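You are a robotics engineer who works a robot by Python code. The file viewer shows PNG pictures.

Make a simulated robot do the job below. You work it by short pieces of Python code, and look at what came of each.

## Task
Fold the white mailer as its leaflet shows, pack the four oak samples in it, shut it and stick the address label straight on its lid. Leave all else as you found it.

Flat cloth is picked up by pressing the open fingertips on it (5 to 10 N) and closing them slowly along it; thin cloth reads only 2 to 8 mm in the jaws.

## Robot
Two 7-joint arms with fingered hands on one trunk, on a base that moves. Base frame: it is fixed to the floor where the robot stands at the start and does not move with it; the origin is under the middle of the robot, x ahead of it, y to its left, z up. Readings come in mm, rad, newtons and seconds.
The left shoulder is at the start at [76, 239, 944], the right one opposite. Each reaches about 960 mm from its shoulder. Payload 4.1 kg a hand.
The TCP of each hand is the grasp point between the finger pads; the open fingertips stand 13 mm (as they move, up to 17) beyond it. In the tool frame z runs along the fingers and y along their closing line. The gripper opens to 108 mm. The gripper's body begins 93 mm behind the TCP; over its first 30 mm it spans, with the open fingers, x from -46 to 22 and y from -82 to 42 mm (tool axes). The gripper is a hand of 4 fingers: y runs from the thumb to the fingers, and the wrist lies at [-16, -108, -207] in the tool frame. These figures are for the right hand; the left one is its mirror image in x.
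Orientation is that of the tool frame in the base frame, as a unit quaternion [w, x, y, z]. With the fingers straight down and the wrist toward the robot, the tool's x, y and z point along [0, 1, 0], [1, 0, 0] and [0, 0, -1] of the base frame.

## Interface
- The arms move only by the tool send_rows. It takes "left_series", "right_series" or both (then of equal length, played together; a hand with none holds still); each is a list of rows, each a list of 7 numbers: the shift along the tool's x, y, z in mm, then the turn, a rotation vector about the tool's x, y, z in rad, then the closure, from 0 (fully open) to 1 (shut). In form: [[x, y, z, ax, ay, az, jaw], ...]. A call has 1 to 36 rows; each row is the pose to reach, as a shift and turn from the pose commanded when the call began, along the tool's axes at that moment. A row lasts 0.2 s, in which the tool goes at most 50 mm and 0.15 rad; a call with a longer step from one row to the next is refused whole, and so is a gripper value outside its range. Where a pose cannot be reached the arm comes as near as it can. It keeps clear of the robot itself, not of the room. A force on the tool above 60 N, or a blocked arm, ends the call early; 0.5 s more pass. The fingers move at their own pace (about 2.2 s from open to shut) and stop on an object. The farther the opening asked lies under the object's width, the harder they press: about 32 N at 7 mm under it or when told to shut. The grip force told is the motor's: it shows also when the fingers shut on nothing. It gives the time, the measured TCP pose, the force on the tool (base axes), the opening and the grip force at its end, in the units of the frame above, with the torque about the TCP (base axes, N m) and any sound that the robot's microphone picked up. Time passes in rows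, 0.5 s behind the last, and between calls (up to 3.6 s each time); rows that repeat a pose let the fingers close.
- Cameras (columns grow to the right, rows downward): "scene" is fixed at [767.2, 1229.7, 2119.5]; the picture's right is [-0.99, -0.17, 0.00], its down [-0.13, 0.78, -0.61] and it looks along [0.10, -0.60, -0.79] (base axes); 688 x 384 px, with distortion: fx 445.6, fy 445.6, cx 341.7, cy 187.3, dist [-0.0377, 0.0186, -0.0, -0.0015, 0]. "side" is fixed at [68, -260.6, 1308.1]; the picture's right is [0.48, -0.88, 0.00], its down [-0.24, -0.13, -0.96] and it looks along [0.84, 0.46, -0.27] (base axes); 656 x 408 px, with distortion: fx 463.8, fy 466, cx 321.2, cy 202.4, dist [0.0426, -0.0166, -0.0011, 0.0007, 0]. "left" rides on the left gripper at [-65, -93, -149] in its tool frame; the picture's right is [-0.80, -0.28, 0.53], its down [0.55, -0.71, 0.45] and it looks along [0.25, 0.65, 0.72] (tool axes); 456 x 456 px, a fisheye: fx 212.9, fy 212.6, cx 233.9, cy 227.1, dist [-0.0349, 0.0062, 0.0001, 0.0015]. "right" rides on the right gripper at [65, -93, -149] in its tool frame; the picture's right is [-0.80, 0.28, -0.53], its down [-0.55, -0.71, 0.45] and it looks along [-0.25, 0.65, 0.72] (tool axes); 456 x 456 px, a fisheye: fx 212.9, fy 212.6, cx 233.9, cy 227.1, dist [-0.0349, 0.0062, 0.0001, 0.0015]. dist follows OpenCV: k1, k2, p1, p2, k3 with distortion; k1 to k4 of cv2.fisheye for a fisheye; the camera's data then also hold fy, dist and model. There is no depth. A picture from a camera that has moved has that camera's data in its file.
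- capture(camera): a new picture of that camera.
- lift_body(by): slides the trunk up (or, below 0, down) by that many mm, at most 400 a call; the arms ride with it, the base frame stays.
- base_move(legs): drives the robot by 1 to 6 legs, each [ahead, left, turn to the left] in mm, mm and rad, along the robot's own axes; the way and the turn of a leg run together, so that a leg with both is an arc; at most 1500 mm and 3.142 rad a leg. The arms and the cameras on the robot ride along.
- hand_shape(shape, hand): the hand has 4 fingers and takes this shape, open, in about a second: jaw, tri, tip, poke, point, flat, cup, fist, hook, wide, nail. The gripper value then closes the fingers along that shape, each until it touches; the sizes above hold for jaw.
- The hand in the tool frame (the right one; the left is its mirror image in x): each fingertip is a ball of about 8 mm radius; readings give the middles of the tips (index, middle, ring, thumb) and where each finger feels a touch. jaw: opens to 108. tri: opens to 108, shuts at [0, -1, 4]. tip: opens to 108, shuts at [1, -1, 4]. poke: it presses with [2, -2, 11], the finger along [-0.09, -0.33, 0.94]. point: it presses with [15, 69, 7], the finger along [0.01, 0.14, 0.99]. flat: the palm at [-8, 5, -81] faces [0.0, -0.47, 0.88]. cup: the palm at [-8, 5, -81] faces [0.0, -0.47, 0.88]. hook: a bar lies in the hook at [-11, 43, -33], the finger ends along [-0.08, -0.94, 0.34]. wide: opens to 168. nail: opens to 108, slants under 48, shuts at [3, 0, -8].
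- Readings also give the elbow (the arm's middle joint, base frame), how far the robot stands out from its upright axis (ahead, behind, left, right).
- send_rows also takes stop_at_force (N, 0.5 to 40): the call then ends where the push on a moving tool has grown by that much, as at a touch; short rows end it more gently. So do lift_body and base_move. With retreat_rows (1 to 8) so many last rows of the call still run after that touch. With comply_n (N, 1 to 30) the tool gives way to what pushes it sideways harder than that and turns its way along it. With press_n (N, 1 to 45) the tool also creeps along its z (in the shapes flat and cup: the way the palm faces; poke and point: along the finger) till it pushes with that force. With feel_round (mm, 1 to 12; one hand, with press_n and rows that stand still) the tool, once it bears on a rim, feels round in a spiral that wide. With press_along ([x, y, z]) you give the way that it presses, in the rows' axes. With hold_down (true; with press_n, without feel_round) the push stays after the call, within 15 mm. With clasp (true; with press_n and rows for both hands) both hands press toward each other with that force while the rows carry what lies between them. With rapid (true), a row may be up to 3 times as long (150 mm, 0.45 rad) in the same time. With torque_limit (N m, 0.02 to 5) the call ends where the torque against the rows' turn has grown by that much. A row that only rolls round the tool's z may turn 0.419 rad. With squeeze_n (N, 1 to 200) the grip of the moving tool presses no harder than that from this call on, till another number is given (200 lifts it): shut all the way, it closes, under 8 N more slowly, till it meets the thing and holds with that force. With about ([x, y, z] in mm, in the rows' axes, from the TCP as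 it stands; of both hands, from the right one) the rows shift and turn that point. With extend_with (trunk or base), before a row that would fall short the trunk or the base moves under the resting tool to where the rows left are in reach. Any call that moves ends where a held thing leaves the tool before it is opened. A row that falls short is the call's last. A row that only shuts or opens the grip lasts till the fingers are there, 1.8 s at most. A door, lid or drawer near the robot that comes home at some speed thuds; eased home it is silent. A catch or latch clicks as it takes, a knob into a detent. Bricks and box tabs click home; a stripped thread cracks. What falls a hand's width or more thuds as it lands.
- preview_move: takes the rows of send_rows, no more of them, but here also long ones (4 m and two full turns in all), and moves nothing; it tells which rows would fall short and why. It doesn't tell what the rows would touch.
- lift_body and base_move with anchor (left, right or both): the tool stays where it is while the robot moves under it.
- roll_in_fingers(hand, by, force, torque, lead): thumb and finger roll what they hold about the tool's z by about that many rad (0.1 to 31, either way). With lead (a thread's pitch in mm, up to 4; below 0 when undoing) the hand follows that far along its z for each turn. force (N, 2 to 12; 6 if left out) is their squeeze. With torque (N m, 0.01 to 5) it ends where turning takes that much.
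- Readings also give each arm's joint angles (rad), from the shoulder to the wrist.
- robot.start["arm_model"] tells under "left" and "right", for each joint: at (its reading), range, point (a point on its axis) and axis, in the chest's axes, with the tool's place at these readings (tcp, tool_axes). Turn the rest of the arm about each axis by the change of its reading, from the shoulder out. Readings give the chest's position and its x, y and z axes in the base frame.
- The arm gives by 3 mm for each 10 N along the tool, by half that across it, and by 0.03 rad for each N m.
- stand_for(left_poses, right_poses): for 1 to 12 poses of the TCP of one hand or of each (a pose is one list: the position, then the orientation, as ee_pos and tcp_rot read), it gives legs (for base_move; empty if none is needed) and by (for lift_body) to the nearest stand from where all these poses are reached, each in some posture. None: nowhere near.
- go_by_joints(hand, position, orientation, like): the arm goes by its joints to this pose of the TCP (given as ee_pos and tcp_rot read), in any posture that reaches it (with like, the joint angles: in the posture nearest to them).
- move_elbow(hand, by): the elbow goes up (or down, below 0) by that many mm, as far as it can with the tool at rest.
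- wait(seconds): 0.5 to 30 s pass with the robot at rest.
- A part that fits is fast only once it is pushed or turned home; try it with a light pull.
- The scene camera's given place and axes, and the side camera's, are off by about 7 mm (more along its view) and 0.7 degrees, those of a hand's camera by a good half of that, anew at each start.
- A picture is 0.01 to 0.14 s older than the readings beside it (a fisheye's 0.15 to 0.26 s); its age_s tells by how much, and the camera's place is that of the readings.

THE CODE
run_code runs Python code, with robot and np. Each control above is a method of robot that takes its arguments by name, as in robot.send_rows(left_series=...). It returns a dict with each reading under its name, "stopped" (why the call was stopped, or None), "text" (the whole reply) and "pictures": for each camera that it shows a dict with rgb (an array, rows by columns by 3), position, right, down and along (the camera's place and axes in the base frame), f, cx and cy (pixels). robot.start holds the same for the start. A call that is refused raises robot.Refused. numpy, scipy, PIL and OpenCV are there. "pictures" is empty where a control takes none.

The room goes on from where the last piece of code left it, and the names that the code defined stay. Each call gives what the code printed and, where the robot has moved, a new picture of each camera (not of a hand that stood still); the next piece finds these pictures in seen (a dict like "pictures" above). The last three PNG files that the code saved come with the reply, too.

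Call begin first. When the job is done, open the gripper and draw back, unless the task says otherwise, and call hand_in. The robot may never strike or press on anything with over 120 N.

Request:
begin()

```text
The code runs in /workdir/runs/start0.
clock: 0.0
left_ee_pos: [427.0, 337.5, 1104.4]
left_tcp_rot: [0.0, 0.706, 0.708, 0.001]
left_force: [0.4, 0.8, 0.4]
left_moment: [-0.01, -0.01, -0.01]
left_width: 107.4
left_grip_force: 0.0
left_shape: jaw
left_fingertips: [[-9.2, 61.5, 4.5], [9.9, 61.4, 4.2], [27.9, 62.0, -0.3], [7.3, -60.5, 2.1]]
left_joint angles: [0.284, 2.229, 0.337, 1.787, -1.03, 1.363, -2.674]
left_elbow: [64.0, 535.8, 1187.3]
right_ee_pos: [565.0, -134.6, 1121.1]
right_tcp_rot: [0.0, 0.707, 0.707, -0.001]
right_force: [-0.1, 1.2, 0.4]
right_moment: [0.01, 0.04, -0.02]
right_width: 107.8
right_grip_force: 0.1
right_shape: jaw
right_fingertips: [[8.8, 61.2, 4.4], [-10.1, 61.8, 4.0], [-27.8, 62.5, 1.0], [-7.0, -60.2, 2.4]]
right_joint angles: [1.943, 1.047, -0.949, 1.517, -1.634, 1.812, -2.246]
right_elbow: [362.7, -424.3, 1166.1]
trunk travel left (down, up): [-450.0, 490.0]
robot x, y, heading: [1.9, 1.0, 0.001]
stands out: [648.0, 289.0, 620.0, 503.0]
chest position: [2.9, 0.9, 943.3]
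chest axes: [[1.0, 0.0, -0.003], [0.0, 1.0, -0.0008], [0.003, 0.0008, 1.0]]
at 0 s; pictures: scene, right, left, side
```

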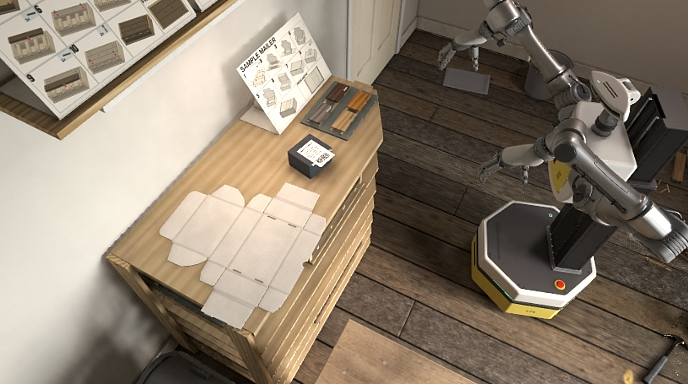

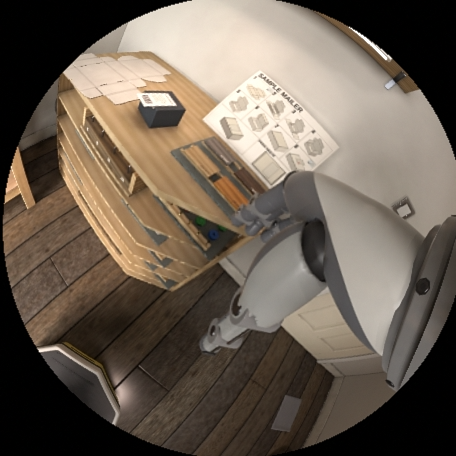

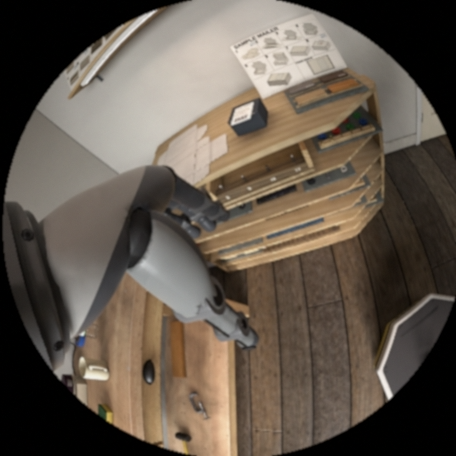

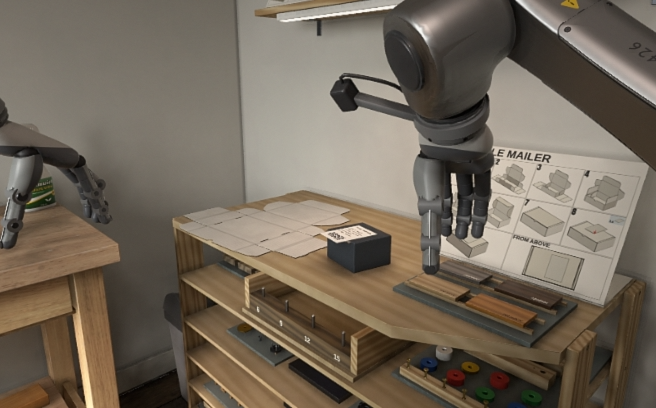

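```python
import os, cv2, json, time
from PIL import Image
print(os.getcwd())
print(robot.start.keys())
P=robot.start['pictures']
for k,v in P.items():
    print(k,{kk:(vv if kk!='rgb' else vv.shape) for kk,vv in v.items()})
print(robot.start['arm_model'])
def save(img,name,scale=1,crop=None):
    a=img['rgb'] if isinstance(img,dict) else img
    a=np.asarray(a)
    if crop is not None:
        x0,y0,x1,y1=crop; a=a[y0:y1,x0:x1]
    if scale!=1: a=cv2.resize(a,None,fx=scale,fy=scale,interpolation=cv2.INTER_CUBIC)
    Image.fromarray(a).save(name)
save(P['scene'],'a.png',4,(90,0,400,384))
save(P['side'],'b.png',4,(400,130,656,360))
save(P['side'],'c.png',4,(160,170,420,300))
```

```text
/workdir/runs/start0
dict_keys(['stopped', 'text', 'clock', 'left_ee_pos', 'left_tcp_rot', 'left_force', 'left_moment', 'left_width', 'left_grip_force', 'left_shape', 'left_fingertips', 'left_joint angles', 'left_elbow', 'right_ee_pos', 'right_tcp_rot', 'right_force', 'right_moment', 'right_width', 'right_grip_force', 'right_shape', 'right_fingertips', 'right_joint angles', 'right_elbow', 'trunk travel left (down, up)', 'robot x, y, heading', 'stands out', 'chest position', 'chest axes', 'pictures', 'arm_model'])
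scene {'position': array([ 767.2, 1229.7, 2119.5]), 'right': array([-0.986 , -0.1668,  0.    ]), 'down': array([-0.1322,  0.7813, -0.6099]), 'along': array([ 0.1017, -0.6014, -0.7924]), 'f': 445.6, 'cx': 341.7, 'cy': 187.3, 'fy': 445.6, 'dist': array([-0.0377,  0.0186, -0.    , -0.0015,  0.    ]), 'model': 'radial', 'age_s': 0.048, 'rgb': (384, 688, 3)}
right {'position': array([ 473.8,  -68.3, 1270.4]), 'right': array([ 0.2837, -0.7974,  0.5325]), 'down': array([-0.7062, -0.5494, -0.4467]), 'along': array([ 0.6488, -0.2494, -0.7189]), 'f': 212.9, 'cx': 233.9, 'cy': 227.1, 'fy': 212.6, 'dist': array([-0.0349,  0.0062,  0.0001,  0.0015]), 'model': 'fisheye', 'age_s': 0.207, 'rgb': (456, 456, 3)}
left {'position': array([ 333.2,  273.8, 1253.7]), 'right': array([-0.2833, -0.7983, -0.5315]), 'down': array([-0.7065,  0.5485, -0.4473]), 'along': array([ 0.6486,  0.2488, -0.7194]), 'f': 212.9, 'cx': 233.9, 'cy': 227.1, 'fy': 212.6, 'dist': array([-0.0349,  0.0062,  0.0001,  0.0015]), 'model': 'fisheye', 'age_s': 0.222, 'rgb': (456, 456, 3)}
side {'position': array([  68. , -260.6, 1308.1]), 'right': array([ 0.4829, -0.8757,  0.    ]), 'down': array([-0.2374, -0.1309, -0.9626]), 'along': array([ 0.8429,  0.4648, -0.2711]), 'f': 463.8, 'cx': 321.2, 'cy': 202.4, 'fy': 466.0, 'dist': array([ 0.0426, -0.0166, -0.0011,  0.0007,  0.    ]), 'model': 'radial', 'age_s': 0.045, 'rgb': (408, 656, 3)}
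{'left': {'at': [0.28379, 2.22896, 0.3365, 1.78687, -1.03062, 1.3624, -2.67367], 'range': [[-1.15192, 2.96706], [-0.40143, 2.56563], [-2.56563, 2.56563], [0.03491, 2.51327], [-2.86234, 2.86234], [-2.00713, 2.00713], [-3.00197, 3.00197]], 'point': [[67.2, 164.9, 0.6], [73.3, 238.3, 1.5], [61.8, 329.6, 70.3], [60.8, 533.8, 246.6], [150.0, 509.9, 306.9], [310.8, 352.7, 370.8], [344.1, 352.8, 327.0]], 'axis': [[0.0009, -0.9551, -0.2963], [0.9592, -0.083, 0.2703], [0.1, -0.7948, -0.5986], [0.5664, 0.5401, -0.6225], [-0.8204, 0.4408, -0.364], [0.3581, 0.8926, 0.2739], [-0.6059, -0.0011, 0.7956]], 'slides': [False, False, False, False, False, False, False], 'tcp': [420.1, 336.8, 164.4], 'tool_axes': [[-0.0009, 1.0, 0.0007], [1.0, 0.0009, 0.0051], [0.0051, 0.0007, -1.0]]}, 'right': {'at': [1.94238, 1.04667, -0.94963, 1.51739, -1.63363, 1.81218, -2.24537], 'range': [[-1.15192, 2.96706], [-0.40143, 2.56563], [-2.56563, 2.56563], [0.03491, 2.51327], [-2.86234, 2.86234], [-2.00713, 2.00713], [-3.00197, 3.00197]], 'point': [[67.2, -166.4, 0.4], [87.4, -231.2, 28.7], [165.8, -296.8, 81.2], [358.3, -424.7, 220.5], [414.9, -364.0, 293.0], [450.2, -153.2, 387.6], [483.5, -153.1, 343.8]], 'axis': [[-0.0009, -0.9556, 0.2948], [0.3657, -0.2747, -0.8893], [0.6826, -0.5704, 0.4569], [-0.6656, -0.2271, 0.7109], [0.3378, 0.7577, 0.5583], [-0.6223, 0.6248, -0.4715], [0.6049, 0.0017, -0.7963]], 'slides': [False, False, False, False, False, False, False], 'tcp': [559.2, -136.6, 181.1], 'tool_axes': [[-0.0008, 1.0, 0.0015], [1.0, 0.0008, 0.0039], [0.0039, 0.0015, -1.0]]}}
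at 0 s; pictures: a.png, b.png, c.png
```

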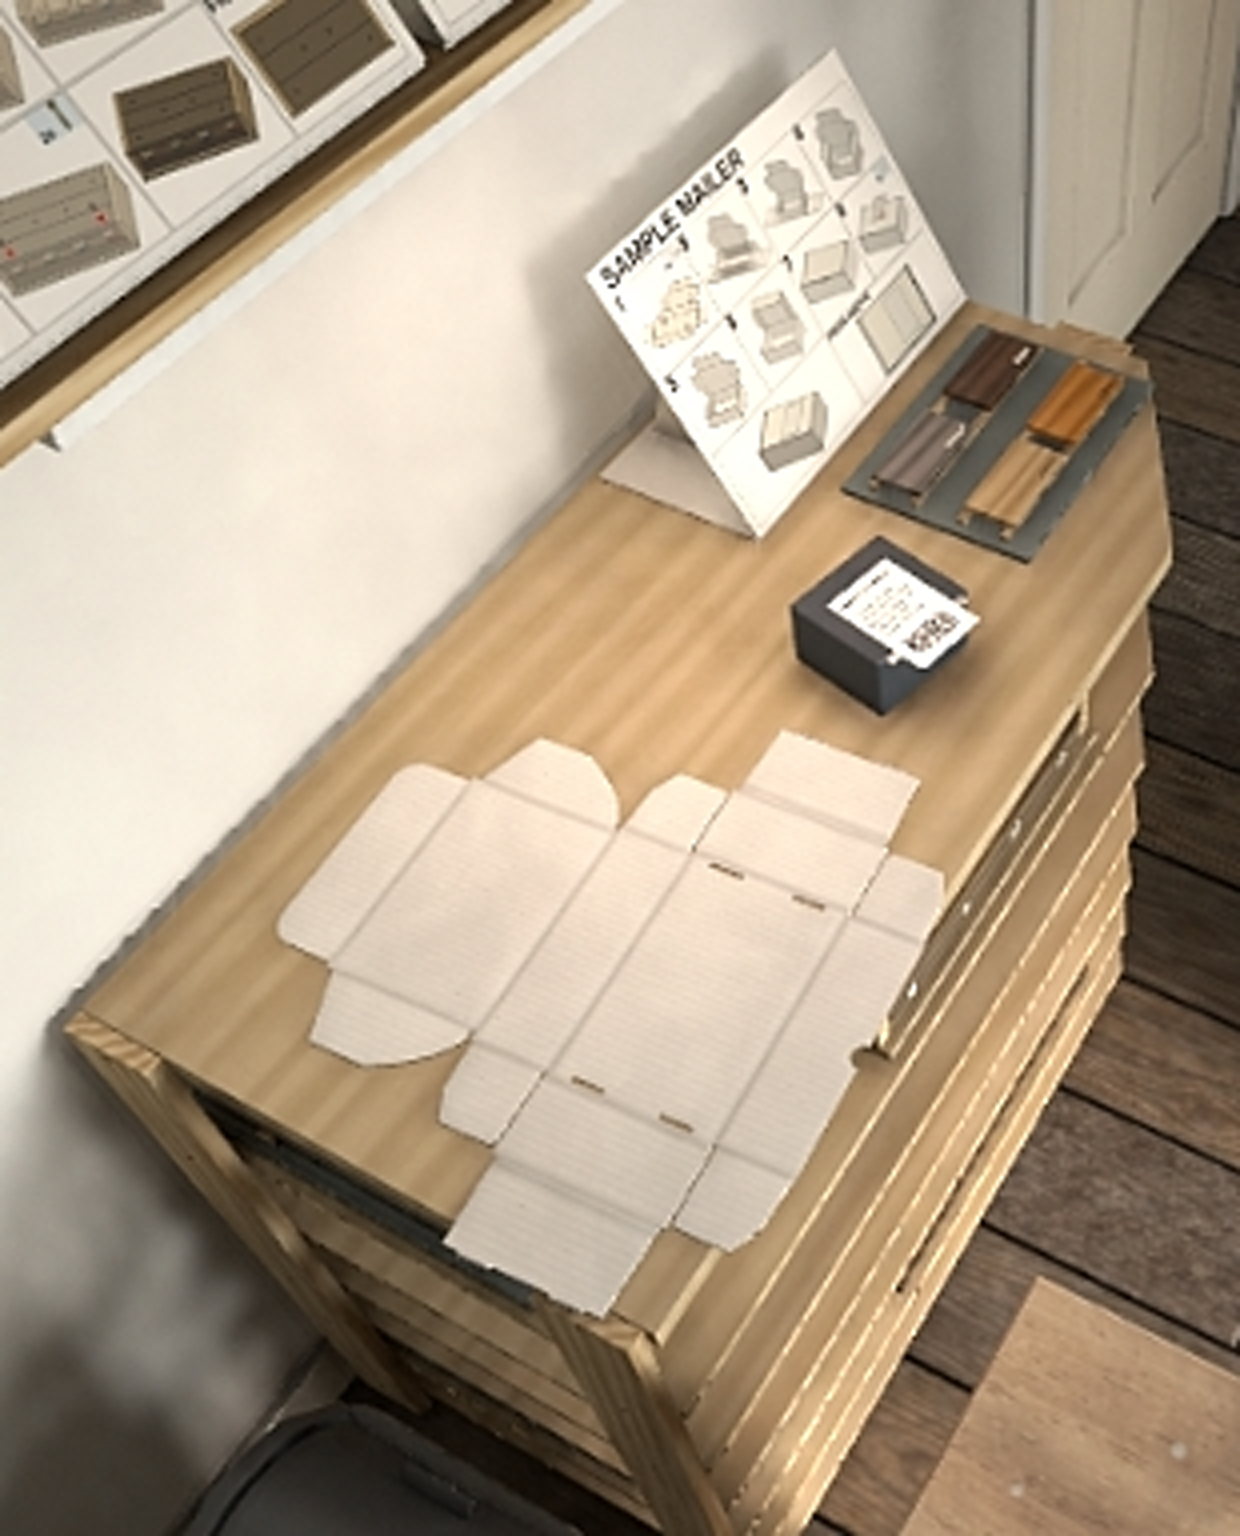

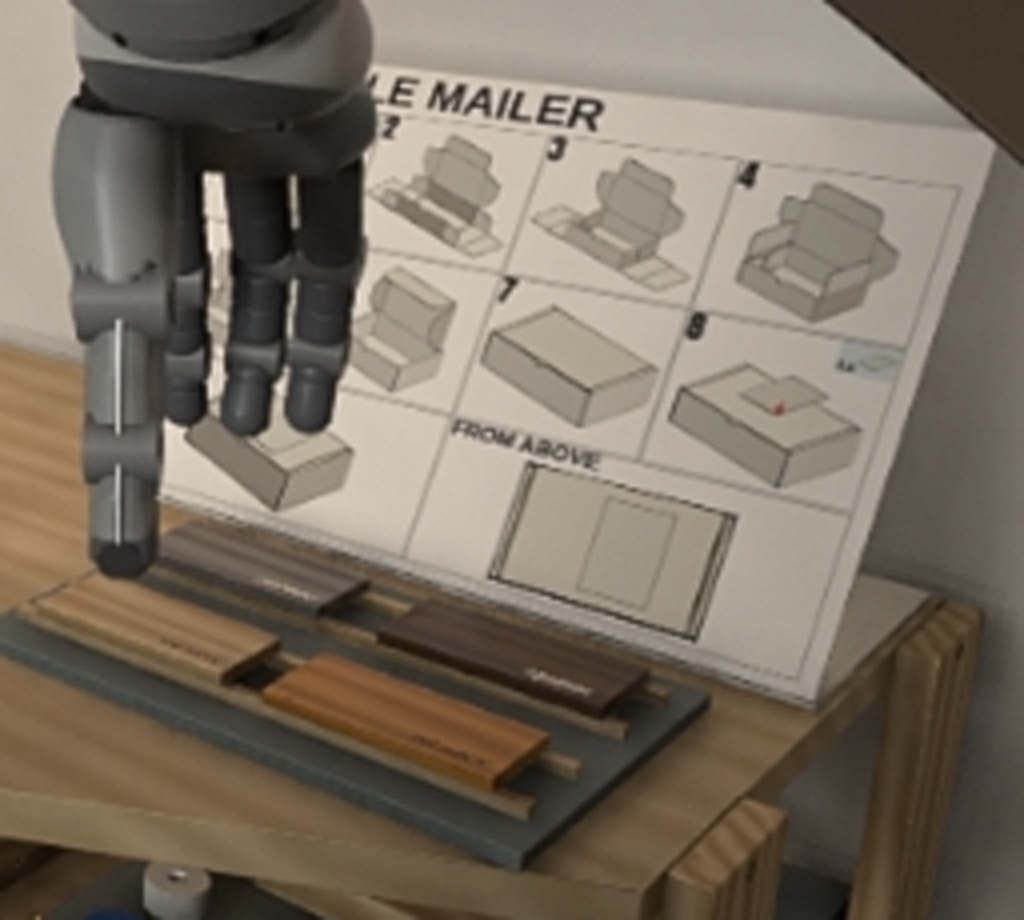

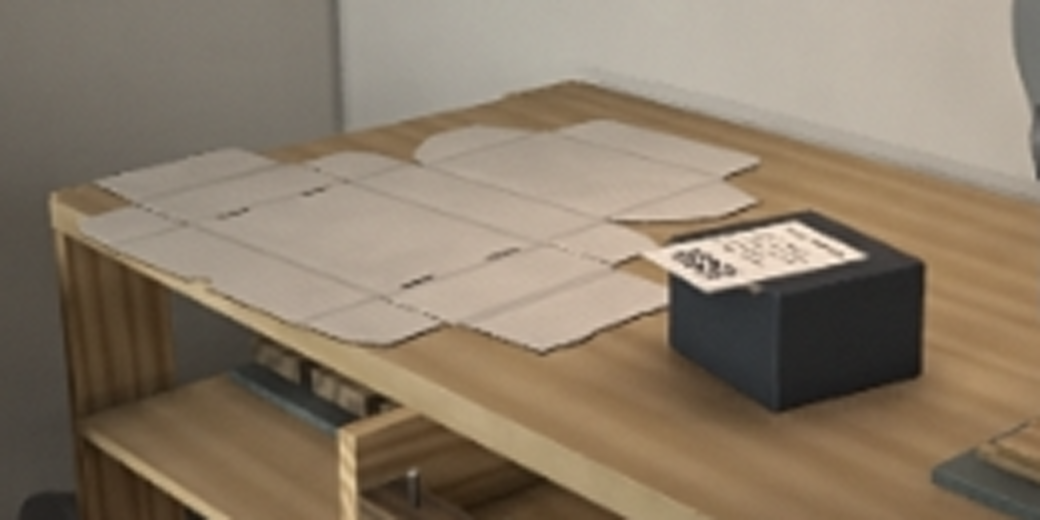

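```python
from scipy.spatial.transform import Rotation as Rot
np.set_printoptions(precision=3,suppress=True,linewidth=160)
def camR(c):
    R=np.array([c['right'],c['down'],c['along']],float).T
    U,_,Vt=np.linalg.svd(R); return U@Vt
def camK(c): return np.array([[c['f'],0,c['cx']],[0,c.get('fy',c['f']),c['cy']],[0,0,1.]])
def ray(c,uv):
    uv=np.array(uv,float).reshape(-1,2)
    if c['model']=='fisheye':
        x=(uv[:,0]-c['cx'])/c['f']; y=(uv[:,1]-c['cy'])/c['fy']
        td=np.hypot(x,y); k=c['dist']; t=td.copy()
        for _ in range(15):
            f=t*(1+k[0]*t**2+k[1]*t**4+k[2]*t**6+k[3]*t**8)-td
            df=1+3*k[0]*t**2+5*k[1]*t**4+7*k[2]*t**6+9*k[3]*t**8
            t-=f/df
        s=np.sin(t)/np.maximum(td,1e-9)
        d=np.c_[x*s,y*s,np.cos(t)]
    else:
        p=cv2.undistortPoints(uv.reshape(-1,1,2),camK(c),np.array(c['dist'],float)).reshape(-1,2)
        d=np.c_[p,np.ones(len(p))]; d/=np.linalg.norm(d,axis=1)[:,None]
    return d@camR(c).T
def proj(c,X):
    X=np.array(X,float).reshape(-1,3); p=(X-c['position'])@camR(c)
    k=c['dist']
    if c['model']=='fisheye':
        r=np.hypot(p[:,0],p[:,1]); t=np.arctan2(r,p[:,2])
        td=t*(1+k[0]*t**2+k[1]*t**4+k[2]*t**6+k[3]*t**8)
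        s=td/np.maximum(r,1e-9); x=p[:,0]*s; y=p[:,1]*s
    else:
        z=np.maximum(p[:,2],1e-6)
        a=p[:,0]/z; b=p[:,1]/z; r2=a*a+b*b; g=1+k[0]*r2+k[1]*r2**2+k[4]*r2**3
        x=a*g+2*k[2]*a*b+k[3]*(r2+2*a*a); y=b*g+k[2]*(r2+2*b*b)+2*k[3]*a*b
    return np.c_[x*c['f']+c['cx'],y*c['fy']+c['cy']]
def onz(c,uv,z):
    d=ray(c,uv); t=(z-c['position'][2])/d[:,2]; return c['position']+d*t[:,None]
def tri(obs):
    A=np.zeros((3,3));b=np.zeros(3);L=[]
    for c,uv in obs:
        d=ray(c,uv)[0]; M=np.eye(3)-np.outer(d,d); A+=M; b+=M@c['position']; L.append((M,c['position']))
    X=np.linalg.solve(A,b); return X,[round(float(np.linalg.norm(M@(X-p))),1) for M,p in L]
sc=lambda x,y:((x+.5)/4-.5+90,(y+.5)/4-.5)
sd=lambda x,y:((x+.5)/4-.5+160,(y+.5)/4-.5+170)
sb=lambda x,y:((x+.5)/4-.5+400,(y+.5)/4-.5+130)
for n,a,b in [('Rinner front',sc(920,775),sd(545,351)),('Linner front',sc(603,1314),sd(92,184)),('Linner back',sc(445,1243),sd(234,148)),('slotRF',sc(809,902),sd(417,282)),('slotRB',sc(726,871),sd(503,254)),('slotLF',sc(676,1121),sd(233,213)),('slotLB',sc(588,1084),sd(313,192)),('tabcorner',sc(660,1338),sd(52,193)),('tab back',sc(68,1025),sd(575,80)),('holder',sc(878,536),sd(924,262)),('tray',sc(1150,388),sb(520,852))]:
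    print(n,*tri([(P['scene'],a),(P['side'],b)]))
```

```text
Rinner front [996.864 319.275 860.03 ] [6.0, 6.0]
Linner front [1124.995  831.529  857.914] [7.7, 7.7]
Linner back [1257.617  799.335  858.562] [5.9, 5.9]
slotRF [1061.996  464.384  859.165] [6.4, 6.4]
slotRB [1139.682  444.739  858.546] [5.4, 5.4]
slotLF [1115.661  676.404  860.162] [6.5, 6.5]
slotLB [1191.554  658.303  859.602] [7.5, 7.5]
tabcorner [1083.248  838.539  858.416] [3.2, 3.2]
tab back [1625.622  675.663  853.588] [5.5, 5.5]
holder [1079.207  102.52   929.627] [3.2, 3.2]
tray [ 861.76  -230.974  859.05 ] [0.2, 0.2]
at 0 s; pictures: none, as the robot has not moved
```

```python
def ortho(c,z,xr,yr,res=1.0,F=None,grid=50,name=None,label=True):
    # image up = +x, left = +y in frame F (4x4, F->base)
    xs=np.arange(xr[1],xr[0],-res); ys=np.arange(yr[1],yr[0],-res)
    X,Y=np.meshgrid(xs,ys,indexing='ij'); Pn=np.c_[X.ravel(),Y.ravel(),np.full(X.size,z)]
    if F is not None: Pn=Pn@F[:3,:3].T+F[:3,3]
    uv=proj(c,Pn).astype(np.float32)
    im=cv2.remap(np.ascontiguousarray(c['rgb']),uv[:,0].reshape(X.shape),uv[:,1].reshape(X.shape),cv2.INTER_CUBIC)
    if grid:
        ov=im.copy()
        for x in np.arange(np.ceil(xr[0]/grid)*grid,xr[1],grid):
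            r=int(round((xr[1]-x)/res)); cv2.line(ov,(0,r),(im.shape[1],r),(0,255,255),1)
        for y in np.arange(np.ceil(yr[0]/grid)*grid,yr[1],grid):
            r=int(round((yr[1]-y)/res)); cv2.line(ov,(r,0),(r,im.shape[0]),(0,255,255),1)
        im=cv2.addWeighted(im,0.7,ov,0.3,0)
        for x in np.arange(np.ceil(xr[0]/grid)*grid,xr[1],grid):
            r=int(round((xr[1]-x)/res)); cv2.putText(im,str(int(x)),(2,r-2),0,0.4,(255,0,0),1)
        for y in np.arange(np.ceil(yr[0]/grid)*grid,yr[1],grid):
            r=int(round((yr[1]-y)/res)); cv2.putText(im,str(int(y)),(r+2,12),0,0.4,(255,0,0),1)
    if name: Image.fromarray(im).save(name)
    return im
ortho(P['scene'],858,(600,1700),(-500,1100),1.2,grid=100,name='a.png')
ortho(P['scene'],0,(-600,1700),(-1200,1500),2.5,grid=200,name='b.png')
save(P['left'],'c.png',2.5)
```

```text
at 0 s; pictures: a.png, b.png, c.png
```

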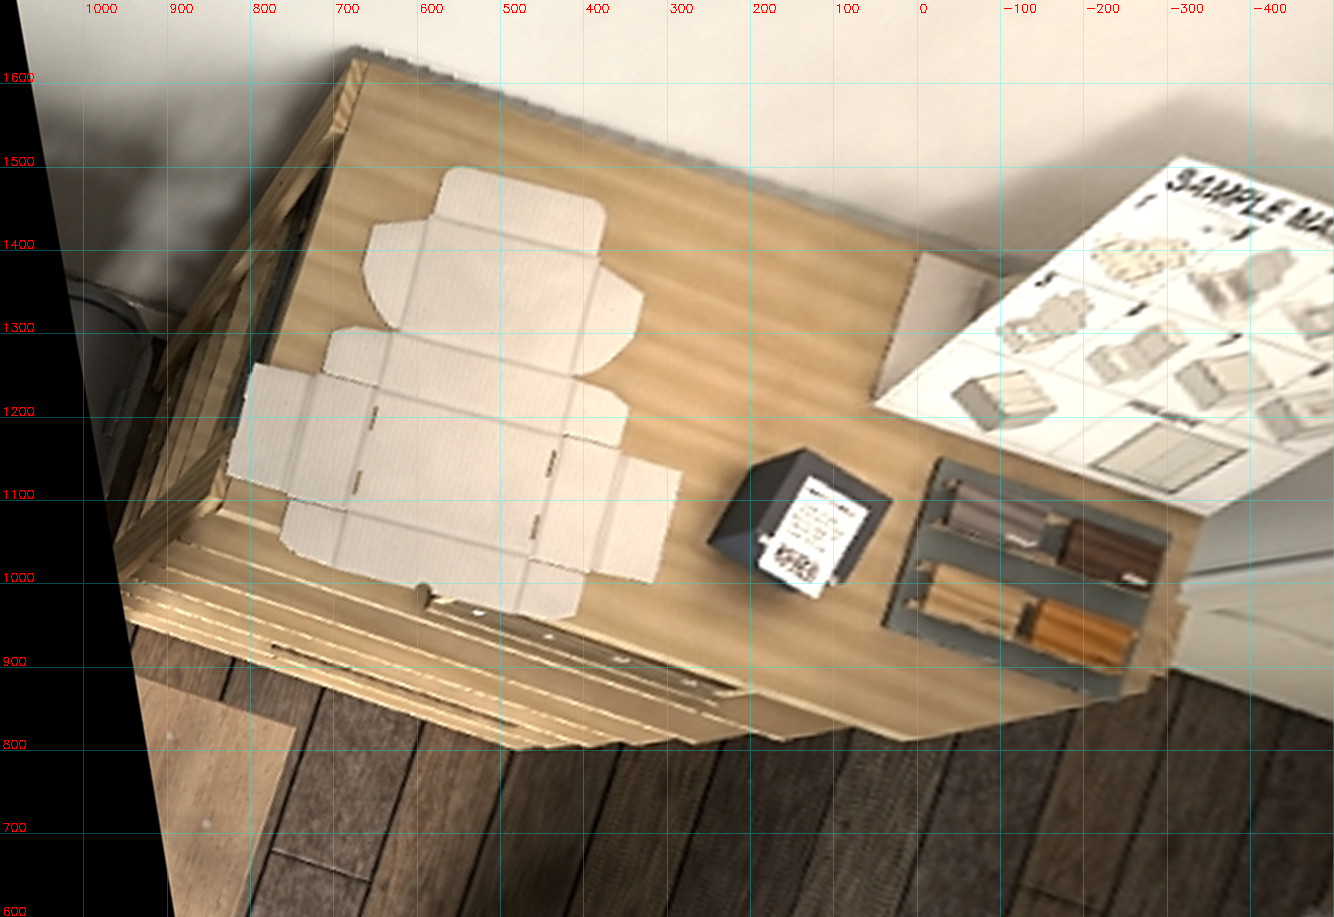

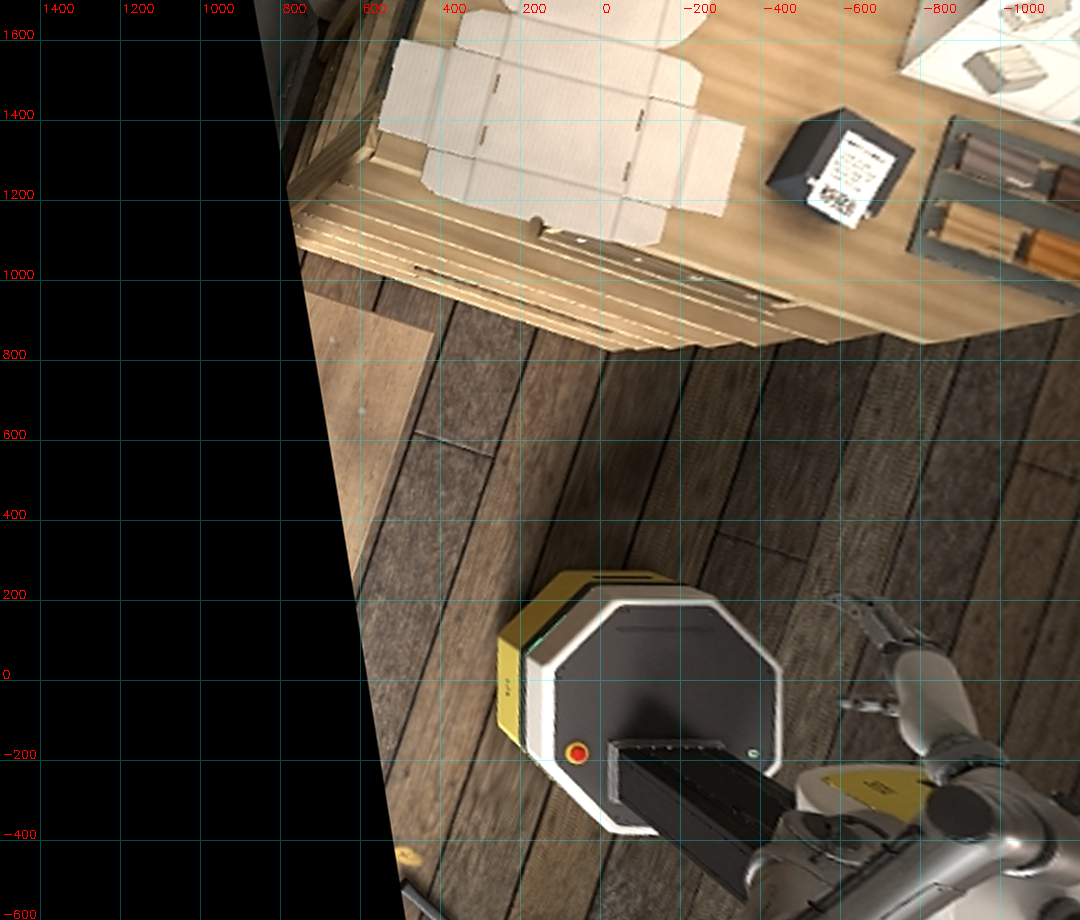

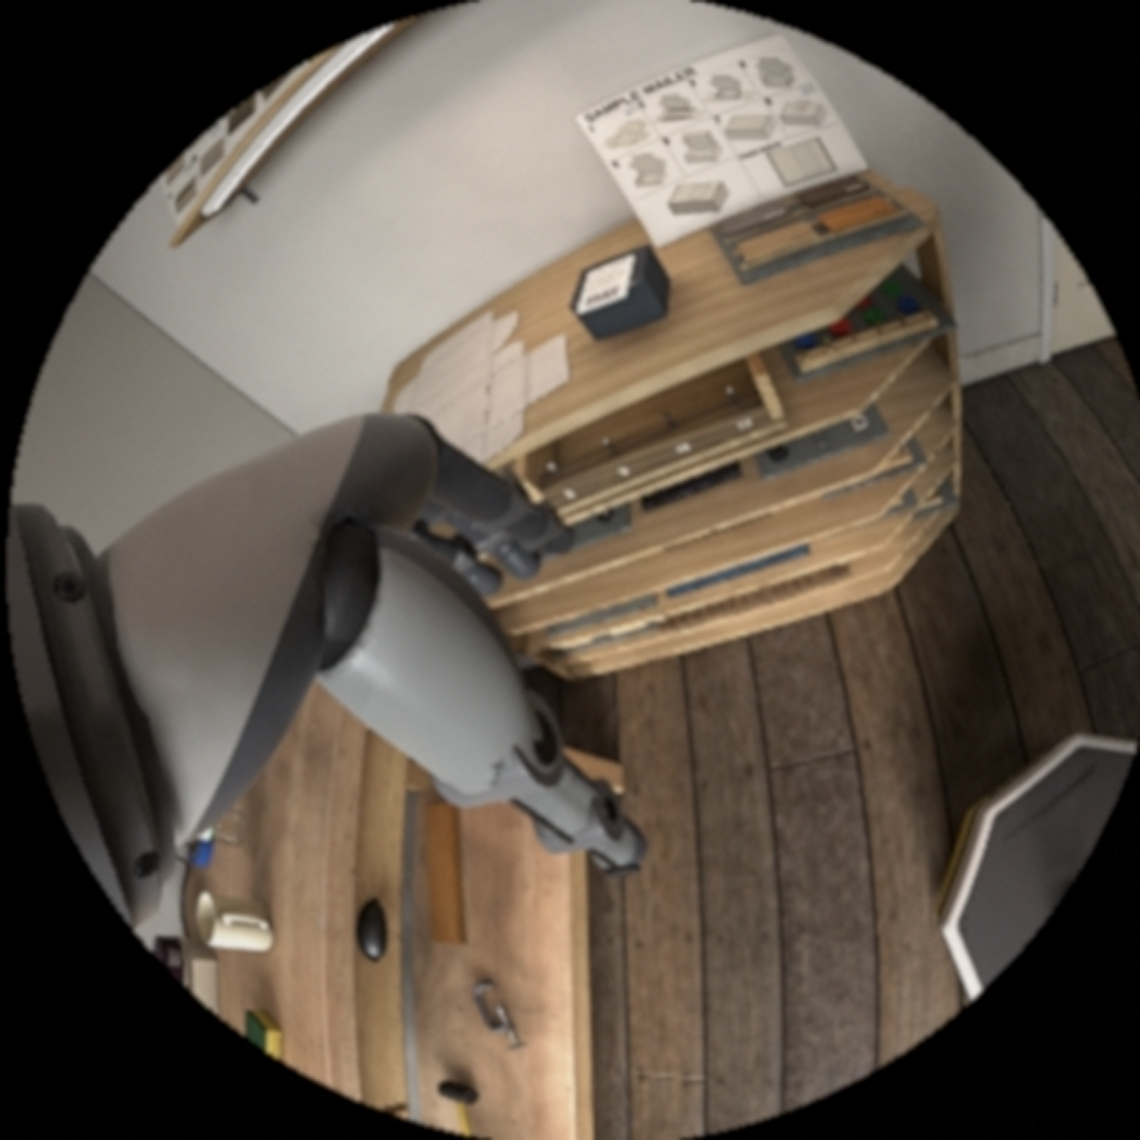

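```python
save(P['side'],'a.png',4,(0,150,260,408))
save(P['scene'],'b.png',3,(280,0,688,384))
print(tri([(P['scene'],(350.5,319.5)),(P['side'],(119,245))]))
for z in (800,850,900,950):
    print(z,onz(P['scene'],[(350.5,319.5),(475,383),(316,383)],z))
```

```text
(array([819.011, 754.579, 870.567]), [3.5, 3.5])
800 [[825.054 725.511 800.   ]
 [450.228 850.893 800.   ]
 [891.717 923.649 800.   ]]
850 [[822.862 744.617 850.   ]
 [462.239 865.247 850.   ]
 [886.999 935.246 850.   ]]
900 [[820.67  763.722 900.   ]
 [474.251 879.601 900.   ]
 [882.28  946.843 900.   ]]
950 [[818.477 782.827 950.   ]
 [486.262 893.956 950.   ]
 [877.562 958.44  950.   ]]
at 0 s; pictures: a.png, b.png
```

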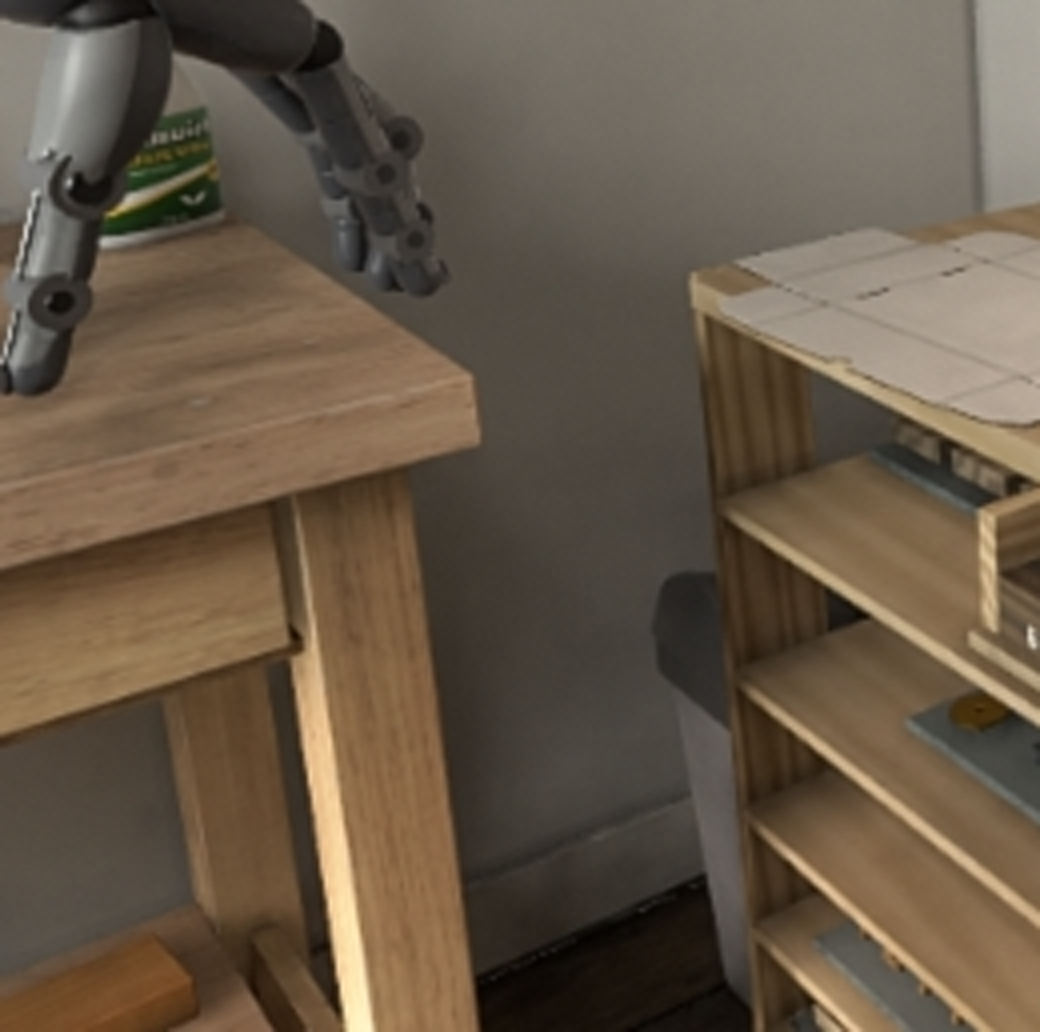

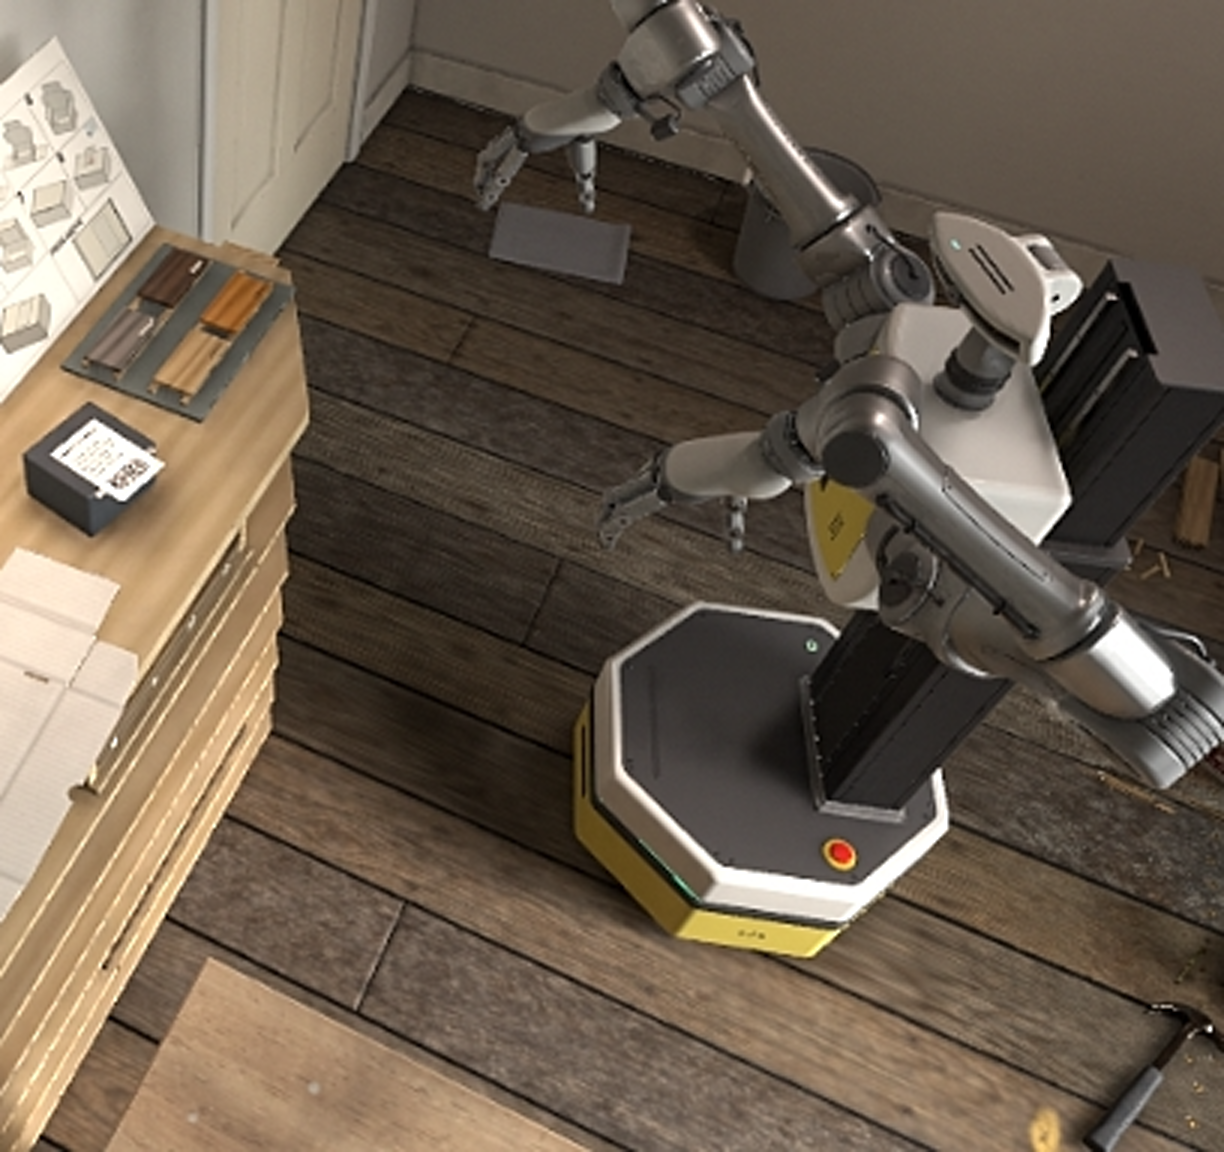

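```python
print('shelf',tri([(P['scene'],(61,139)),(P['side'],(256,13))]), tri([(P['scene'],(61,139)),(P['left'],(70,97))]))
a=onz(P['scene'],[sc(660,1338),sc(1172,560),sc(68,1025)],858); print(a, np.degrees(np.arctan2(*(a[0]-a[1])[1::-1]))-90, np.degrees(np.arctan2(*(a[2]-a[0])[1::-1])))
TH=np.radians(-18.0)
def Rz(a): return Rot.from_rotvec([0,0,a]).as_matrix()
def Rx(a): return Rot.from_rotvec([a,0,0]).as_matrix()
def Ry(a): return Rot.from_rotvec([0,a,0]).as_matrix()
def H(R=np.eye(3),p=(0,0,0)):
    M=np.eye(4); M[:3,:3]=R; M[:3,3]=p; return M
inv=np.linalg.inv
def tf(M,p): return np.asarray(p,float)@M[:3,:3].T+M[:3,3]
def q2R(q): return Rot.from_quat([q[1],q[2],q[3],q[0]]).as_matrix()
def R2q(R):
    q=Rot.from_matrix(R).as_quat(); return [float(q[3]),float(q[0]),float(q[1]),float(q[2])]
TF=H(Rz(TH),(0,0,0))   # room-aligned frame (u,v,z)
print(tf(inv(TF),a))
AM=robot.start['arm_model']
def chest(r): return H(np.array(r['chest axes']).T,r['chest position'])
def fk(hand,q,C=np.eye(4),pts=False):
    m=AM[hand]; T=np.eye(4); ps=[];axs=[]
    for i in range(7):
        p=np.array(m['point'][i]); ax=np.array(m['axis'][i]); ax=ax/np.linalg.norm(ax)
        ps.append(tf(C@T,p)); axs.append((C@T)[:3,:3]@ax)
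        R=Rot.from_rotvec(ax*(q[i]-m['at'][i])).as_matrix()
        T=T@H(R,p-R@p)
    Rt=np.array(m['tool_axes']).T; U,_,Vt=np.linalg.svd(Rt)
    M=C@T@H(U@Vt,m['tcp'])
    return (M,np.array(ps),np.array(axs)) if pts else M
S=robot.start
def pose(hand,r=None):
    r=r or S; return H(q2R(r[hand+'_tcp_rot']),r[hand+'_ee_pos'])
for h in('left','right'):
    M,ps,axs=fk(h,S[h+'_joint angles'],chest(S),True); print(M[:3,3],S[h+'_ee_pos']); print(tf(inv(M),ps))
import inspect
print([m for m in dir(robot) if not m.startswith('_')])
```

```text
shelf (array([1412.144,  725.935, 1489.024]), [0.8, 0.8]) (array([1411.495,  722.398, 1495.719]), [6.3, 6.3])
[[1086.02   836.332  858.   ]
 [ 810.921   14.498  858.   ]
 [1627.848  672.934  858.   ]] -18.50740123082609 -16.78159653844307
[[ 774.426 1130.997  858.   ]
 [ 766.751  264.377  858.   ]
 [1340.228 1143.031  858.   ]]
[ 423.223  337.614 1106.299] [427.0, 337.5, 1104.4]
[[-171.756 -353.44   162.094]
 [ -98.357 -347.321  161.278]
 [  -7.004 -358.485   92.492]
 [ 197.315 -358.64   -83.671]
 [ 173.4   -269.196 -143.603]
 [  16.143 -108.232 -206.943]
 [  16.182  -75.155 -162.974]]
[ 562.633 -135.632 1123.465] [565.0, -134.6, 1121.1]
[[ -29.535 -492.964  178.692]
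 [ -94.299 -472.69   150.362]
 [-159.899 -394.129   98.102]
 [-287.783 -201.16   -40.562]
 [-227.07  -144.178 -112.751]
 [ -16.203 -108.207 -206.948]
 [ -16.195  -75.078 -163.019]]
['Refused', 'start']
at 0 s; pictures: none, as the robot has not moved
```

```python
from scipy.spatial.transform import Slerp
S=dict(robot.start)
LOG=[]
def upd(r):
    global S
    for k,v in r.items():
        if k not in('pictures',): S[k]=v
    LOG.append({k:v for k,v in r.items() if k!='pictures'})
    return r
W=TF.copy()   # working frame
def wp(hand): return inv(W)@pose(hand)
def st(hands=('left','right'),txt=False):
    for h in hands:
        M=wp(h); f=np.array(S[h+'_force'])@W[:3,:3]
        print(h[0].upper(),'p',M[:3,3].round(1),'y',M[:3,1].round(2),'z',M[:3,2].round(2),'F',f.round(1),'w',S[h+'_width'],'g',S[h+'_grip_force'],S[h+'_shape'])
    if S.get('stopped'): print('STOPPED:',S['stopped'])
    if txt: print(S['text'])
r=upd(robot.lift_body(by=100)); print(r['text'])
def base_to(u,v,hd=0.0,**kw):
    x,y,h=S['robot x, y, heading']; t=tf(TF,[u,v,0]); dh=TH+hd-h
    d=Rz(h).T@(t-np.array([x,y,0]))
    legs=[]
    if abs(dh)>0.02:
        d=Rz(h+dh).T@(t-np.array([x,y,0])); legs=[[0,0,float(dh)],[float(d[0]),float(d[1]),0]]
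    else: legs=[[float(d[0]),float(d[1]),float(dh)]]
    r=upd(robot.base_move(legs=legs,**kw)); x,y,h=S['robot x, y, heading']
    print('base uv',tf(inv(TF),[x,y,0])[:2].round(1),round(h-TH,3),r['stopped']); return r
r=base_to(300,330); print(r['text'])
```

```text
clock: 1.8
left_ee_pos: [426.8, 339.5, 1203.0]
left_tcp_rot: [0.0, 0.707, 0.707, 0.0]
left_force: [0.4, 0.1, 0.6]
left_moment: [-0.02, 0.01, 0.01]
left_width: 107.4
left_grip_force: 0.1
left_shape: jaw
left_fingertips: [[-9.2, 61.5, 4.5], [9.9, 61.4, 4.2], [27.9, 62.0, -0.3], [7.3, -60.5, 2.1]]
left_joint angles: [0.286, 2.232, 0.332, 1.784, -1.026, 1.361, -2.677]
left_elbow: [63.3, 534.1, 1287.9]
right_ee_pos: [566.6, -134.0, 1220.0]
right_tcp_rot: [-0.001, 0.707, 0.707, -0.001]
right_force: [-0.3, 0.5, 1.0]
right_moment: [0.04, 0.0, -0.01]
right_width: 107.8
right_grip_force: 0.0
right_shape: jaw
right_fingertips: [[8.8, 61.2, 4.4], [-10.1, 61.8, 4.0], [-27.8, 62.5, 1.0], [-7.0, -60.2, 2.4]]
right_joint angles: [1.943, 1.045, -0.948, 1.513, -1.634, 1.815, -2.248]
right_elbow: [362.9, -420.8, 1260.7]
trunk travel left (down, up): [-550.0, 390.0]
robot x, y, heading: [1.9, 1.0, 0.001]
stands out: [648.0, 289.0, 619.0, 502.0]
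chest position: [2.9, 2.0, 1042.2]
chest axes: [[1.0, 0.0, -0.0032], [0.0, 1.0, -0.0008], [0.0032, 0.0008, 1.0]]
base uv [297.1 326.3] -0.005 None
clock: 5.9
left_ee_pos: [898.4, 407.8, 1203.2]
left_tcp_rot: [-0.001, 0.81, 0.587, -0.002]
left_force: [-0.4, 0.1, -0.4]
left_moment: [-0.02, 0.03, 0.03]
left_width: 107.4
left_grip_force: 0.1
left_shape: jaw
left_fingertips: [[-9.2, 61.5, 4.5], [9.9, 61.4, 4.2], [27.9, 62.0, -0.3], [7.3, -60.5, 2.1]]
left_joint angles: [0.286, 2.232, 0.332, 1.784, -1.026, 1.361, -2.679]
left_elbow: [613.7, 705.7, 1292.5]
right_ee_pos: [882.1, -85.3, 1220.0]
right_tcp_rot: [-0.001, 0.81, 0.586, -0.002]
right_force: [0.2, 0.1, 0.4]
right_moment: [-0.01, 0.02, 0.03]
right_width: 107.8
right_grip_force: 0.0
right_shape: jaw
right_fingertips: [[8.8, 61.2, 4.4], [-10.1, 61.8, 4.0], [-27.8, 62.5, 1.0], [-7.0, -60.2, 2.4]]
right_joint angles: [1.944, 1.044, -0.948, 1.513, -1.634, 1.817, -2.248]
right_elbow: [596.7, -295.8, 1261.9]
trunk travel left (down, up): [-549.0, 391.0]
robot x, y, heading: [383.4, 218.5, -0.319]
stands out: [649.0, 289.0, 620.0, 501.0]
chest position: [389.5, 219.0, 1042.2]
chest axes: [[0.95, -0.3123, -0.0035], [0.3123, 0.95, -0.0013], [0.0037, 0.0002, 1.0]]
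at 6 s; pictures: scene, right, left, side
```

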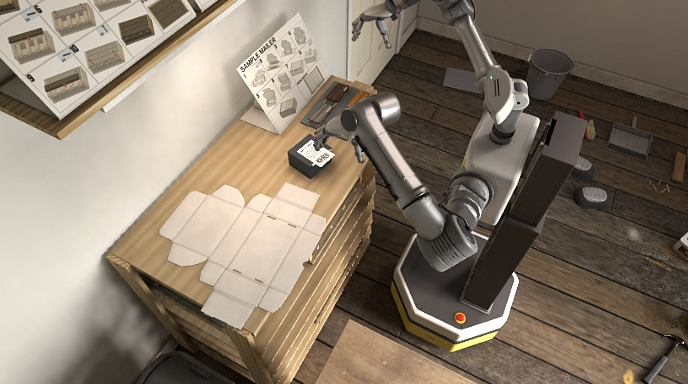

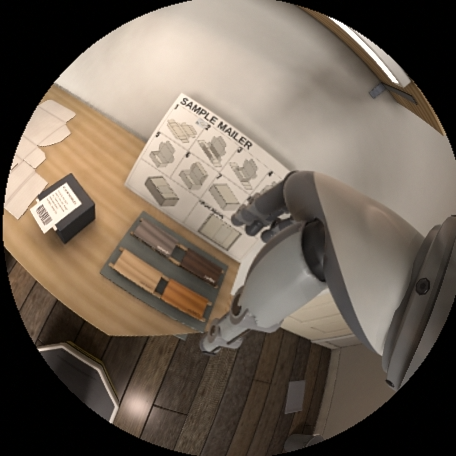

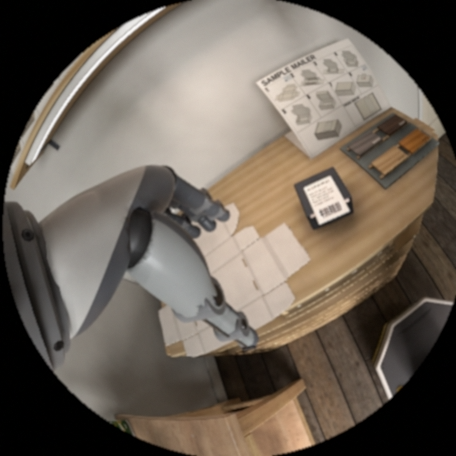

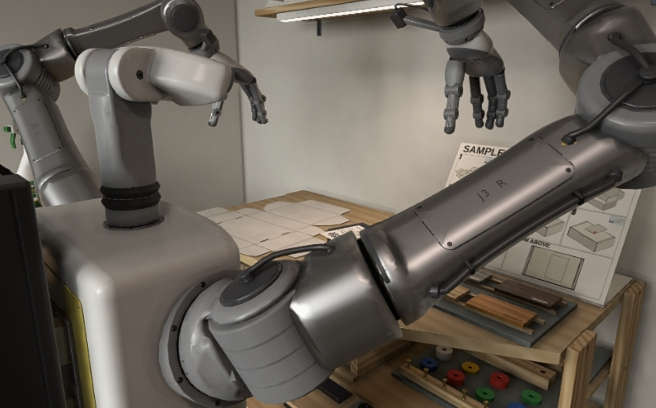

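```python
JAW={'left':0.0,'right':0.0}
def orth(R):
    U,_,Vt=np.linalg.svd(R); return U@Vt
def interp(M0,M1,t):
    rv=Rot.from_matrix(M0[:3,:3].T@M1[:3,:3]).as_rotvec()
    return H(M0[:3,:3]@Rot.from_rotvec(rv*t).as_matrix(),M0[:3,3]*(1-t)+M1[:3,3]*t)
def dist(M0,M1):
    return np.linalg.norm(M1[:3,3]-M0[:3,3]),np.linalg.norm(Rot.from_matrix(M0[:3,:3].T@M1[:3,:3]).as_rotvec())
def rows_from(M0,Ms,js):
    out=[]
    for M,j in zip(Ms,js):
        D=inv(M0)@M
        out.append([*map(float,D[:3,3]),*map(float,Rot.from_matrix(D[:3,:3]).as_rotvec()),float(np.clip(j,0,1))])
    return out
def plan(way,v=25,w=0.1,nmin=1):
    # way: {hand:[(M or None, jaw or None),...]} equal lengths
    hs=list(way); cur={h:wp(h) for h in hs}; cj={h:JAW[h] for h in hs}
    Ms={h:[] for h in hs}; js={h:[] for h in hs}
    for i in range(len(way[hs[0]])):
        tg={};n=nmin
        for h in hs:
            e=way[h][i]
            if not isinstance(e,tuple): e=(e,None)
            M=cur[h] if e[0] is None else e[0]; j=cj[h] if e[1] is None else e[1]
            tg[h]=(M,j); d,a=dist(cur[h],M); n=max(n,int(np.ceil(d/v-1e-6)),int(np.ceil(a/w-1e-6)))
        for h in hs:
            for k in range(1,n+1):
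                Ms[h].append(interp(cur[h],tg[h][0],k/n)); js[h].append(cj[h]+(tg[h][1]-cj[h])*k/n)
            cur[h],cj[h]=tg[h]
    return Ms,js
def aslist(x): return x if isinstance(x,list) else [x]
def mv(L=None,R=None,v=25,w=0.1,nmin=1,hold=0,quiet=False,**kw):
    way={}
    if L is not None: way['left']=aslist(L)
    if R is not None: way['right']=aslist(R)
    Ms,js=plan(way,v,w,nmin)
    for h in Ms: Ms[h]+= [Ms[h][-1]]*hold; js[h]+=[js[h][-1]]*hold
    n=len(next(iter(Ms.values()))); ref={h:wp(h) for h in Ms}
    for s in range(0,n,36):
        args={h+'_series':rows_from(ref[h],Ms[h][s:s+36],js[h][s:s+36]) for h in Ms}
        r=upd(robot.send_rows(**args,**kw))
        for h in Ms: ref[h]=Ms[h][s:s+36][-1]; JAW[h]=js[h][s:s+36][-1]
        if r['stopped']: break
    if not quiet:
        st(list(Ms)); extra(r)
        for h in Ms:
            d,a=dist(wp(h),Ms[h][-1])
            if d>2.5 or a>0.02: print('  off target',h,round(d,1),round(a,3))
    return r
KNOWN=set(robot.start.keys())
def extra(r):
    for k,v in r.items():
        if k not in KNOWN: print('  ',k,':',v)
def pv(L=None,R=None,v=45,w=0.14):
    way={}
    if L is not None: way['left']=aslist(L)
    if R is not None: way['right']=aslist(R)
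    Ms,js=plan(way,v,w)
    n=len(next(iter(Ms.values()))); idx=sorted(set(np.linspace(0,n-1,min(n,36)).round().astype(int)))
    r=robot.preview_move(**{h+'_series':rows_from(wp(h),[Ms[h][i] for i in idx],[js[h][i] for i in idx]) for h in Ms})
    print(r['text']); return r
DOWN=np.array([[0,1,0],[1,0,0],[0,0,-1.]])
def T(p,yaw=0,pitch=0,roll=0):
    # degrees; pitch>0 : fingers point forward (wrist lower); roll about the forward axis
    return H(Rz(np.radians(yaw))@Rx(np.radians(roll))@Ry(-np.radians(pitch))@DOWN,p)
def cap(n): return robot.capture(camera=n)['pictures'][n]
lf=[tri([(P['scene'],sc(*a)),(P['side'],sb(*b))])[0] for a,b in [((968,300),(815,705)),((835,50),(1003,135))]]
print(tf(inv(TF),lf)); st()
pv(R=T([1040,150,1000]))
```

```text
[[1131.935    6.377  857.542]
 [1280.778    6.633 1122.195]]
L p [ 728.4  665.5 1203.2] y [ 1. -0. -0.] z [-0. -0. -1.] F [-0.4 -0.  -0.4] w 107.4 g 0.1 jaw
R p [ 865.3  191.5 1220. ] y [ 1. -0. -0.] z [-0. -0. -1.] F [0.2 0.2 0.4] w 107.8 g 0.0 jaw
every row is in reach
right fingertips at the last pose, as now bent (base frame): [[1094.0, -189.0, 998.0], [1090.0, -208.0, 998.0], [1084.0, -225.0, 1001.0], [973.0, -167.0, 999.0]]
at 6 s; pictures: scene, side
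```

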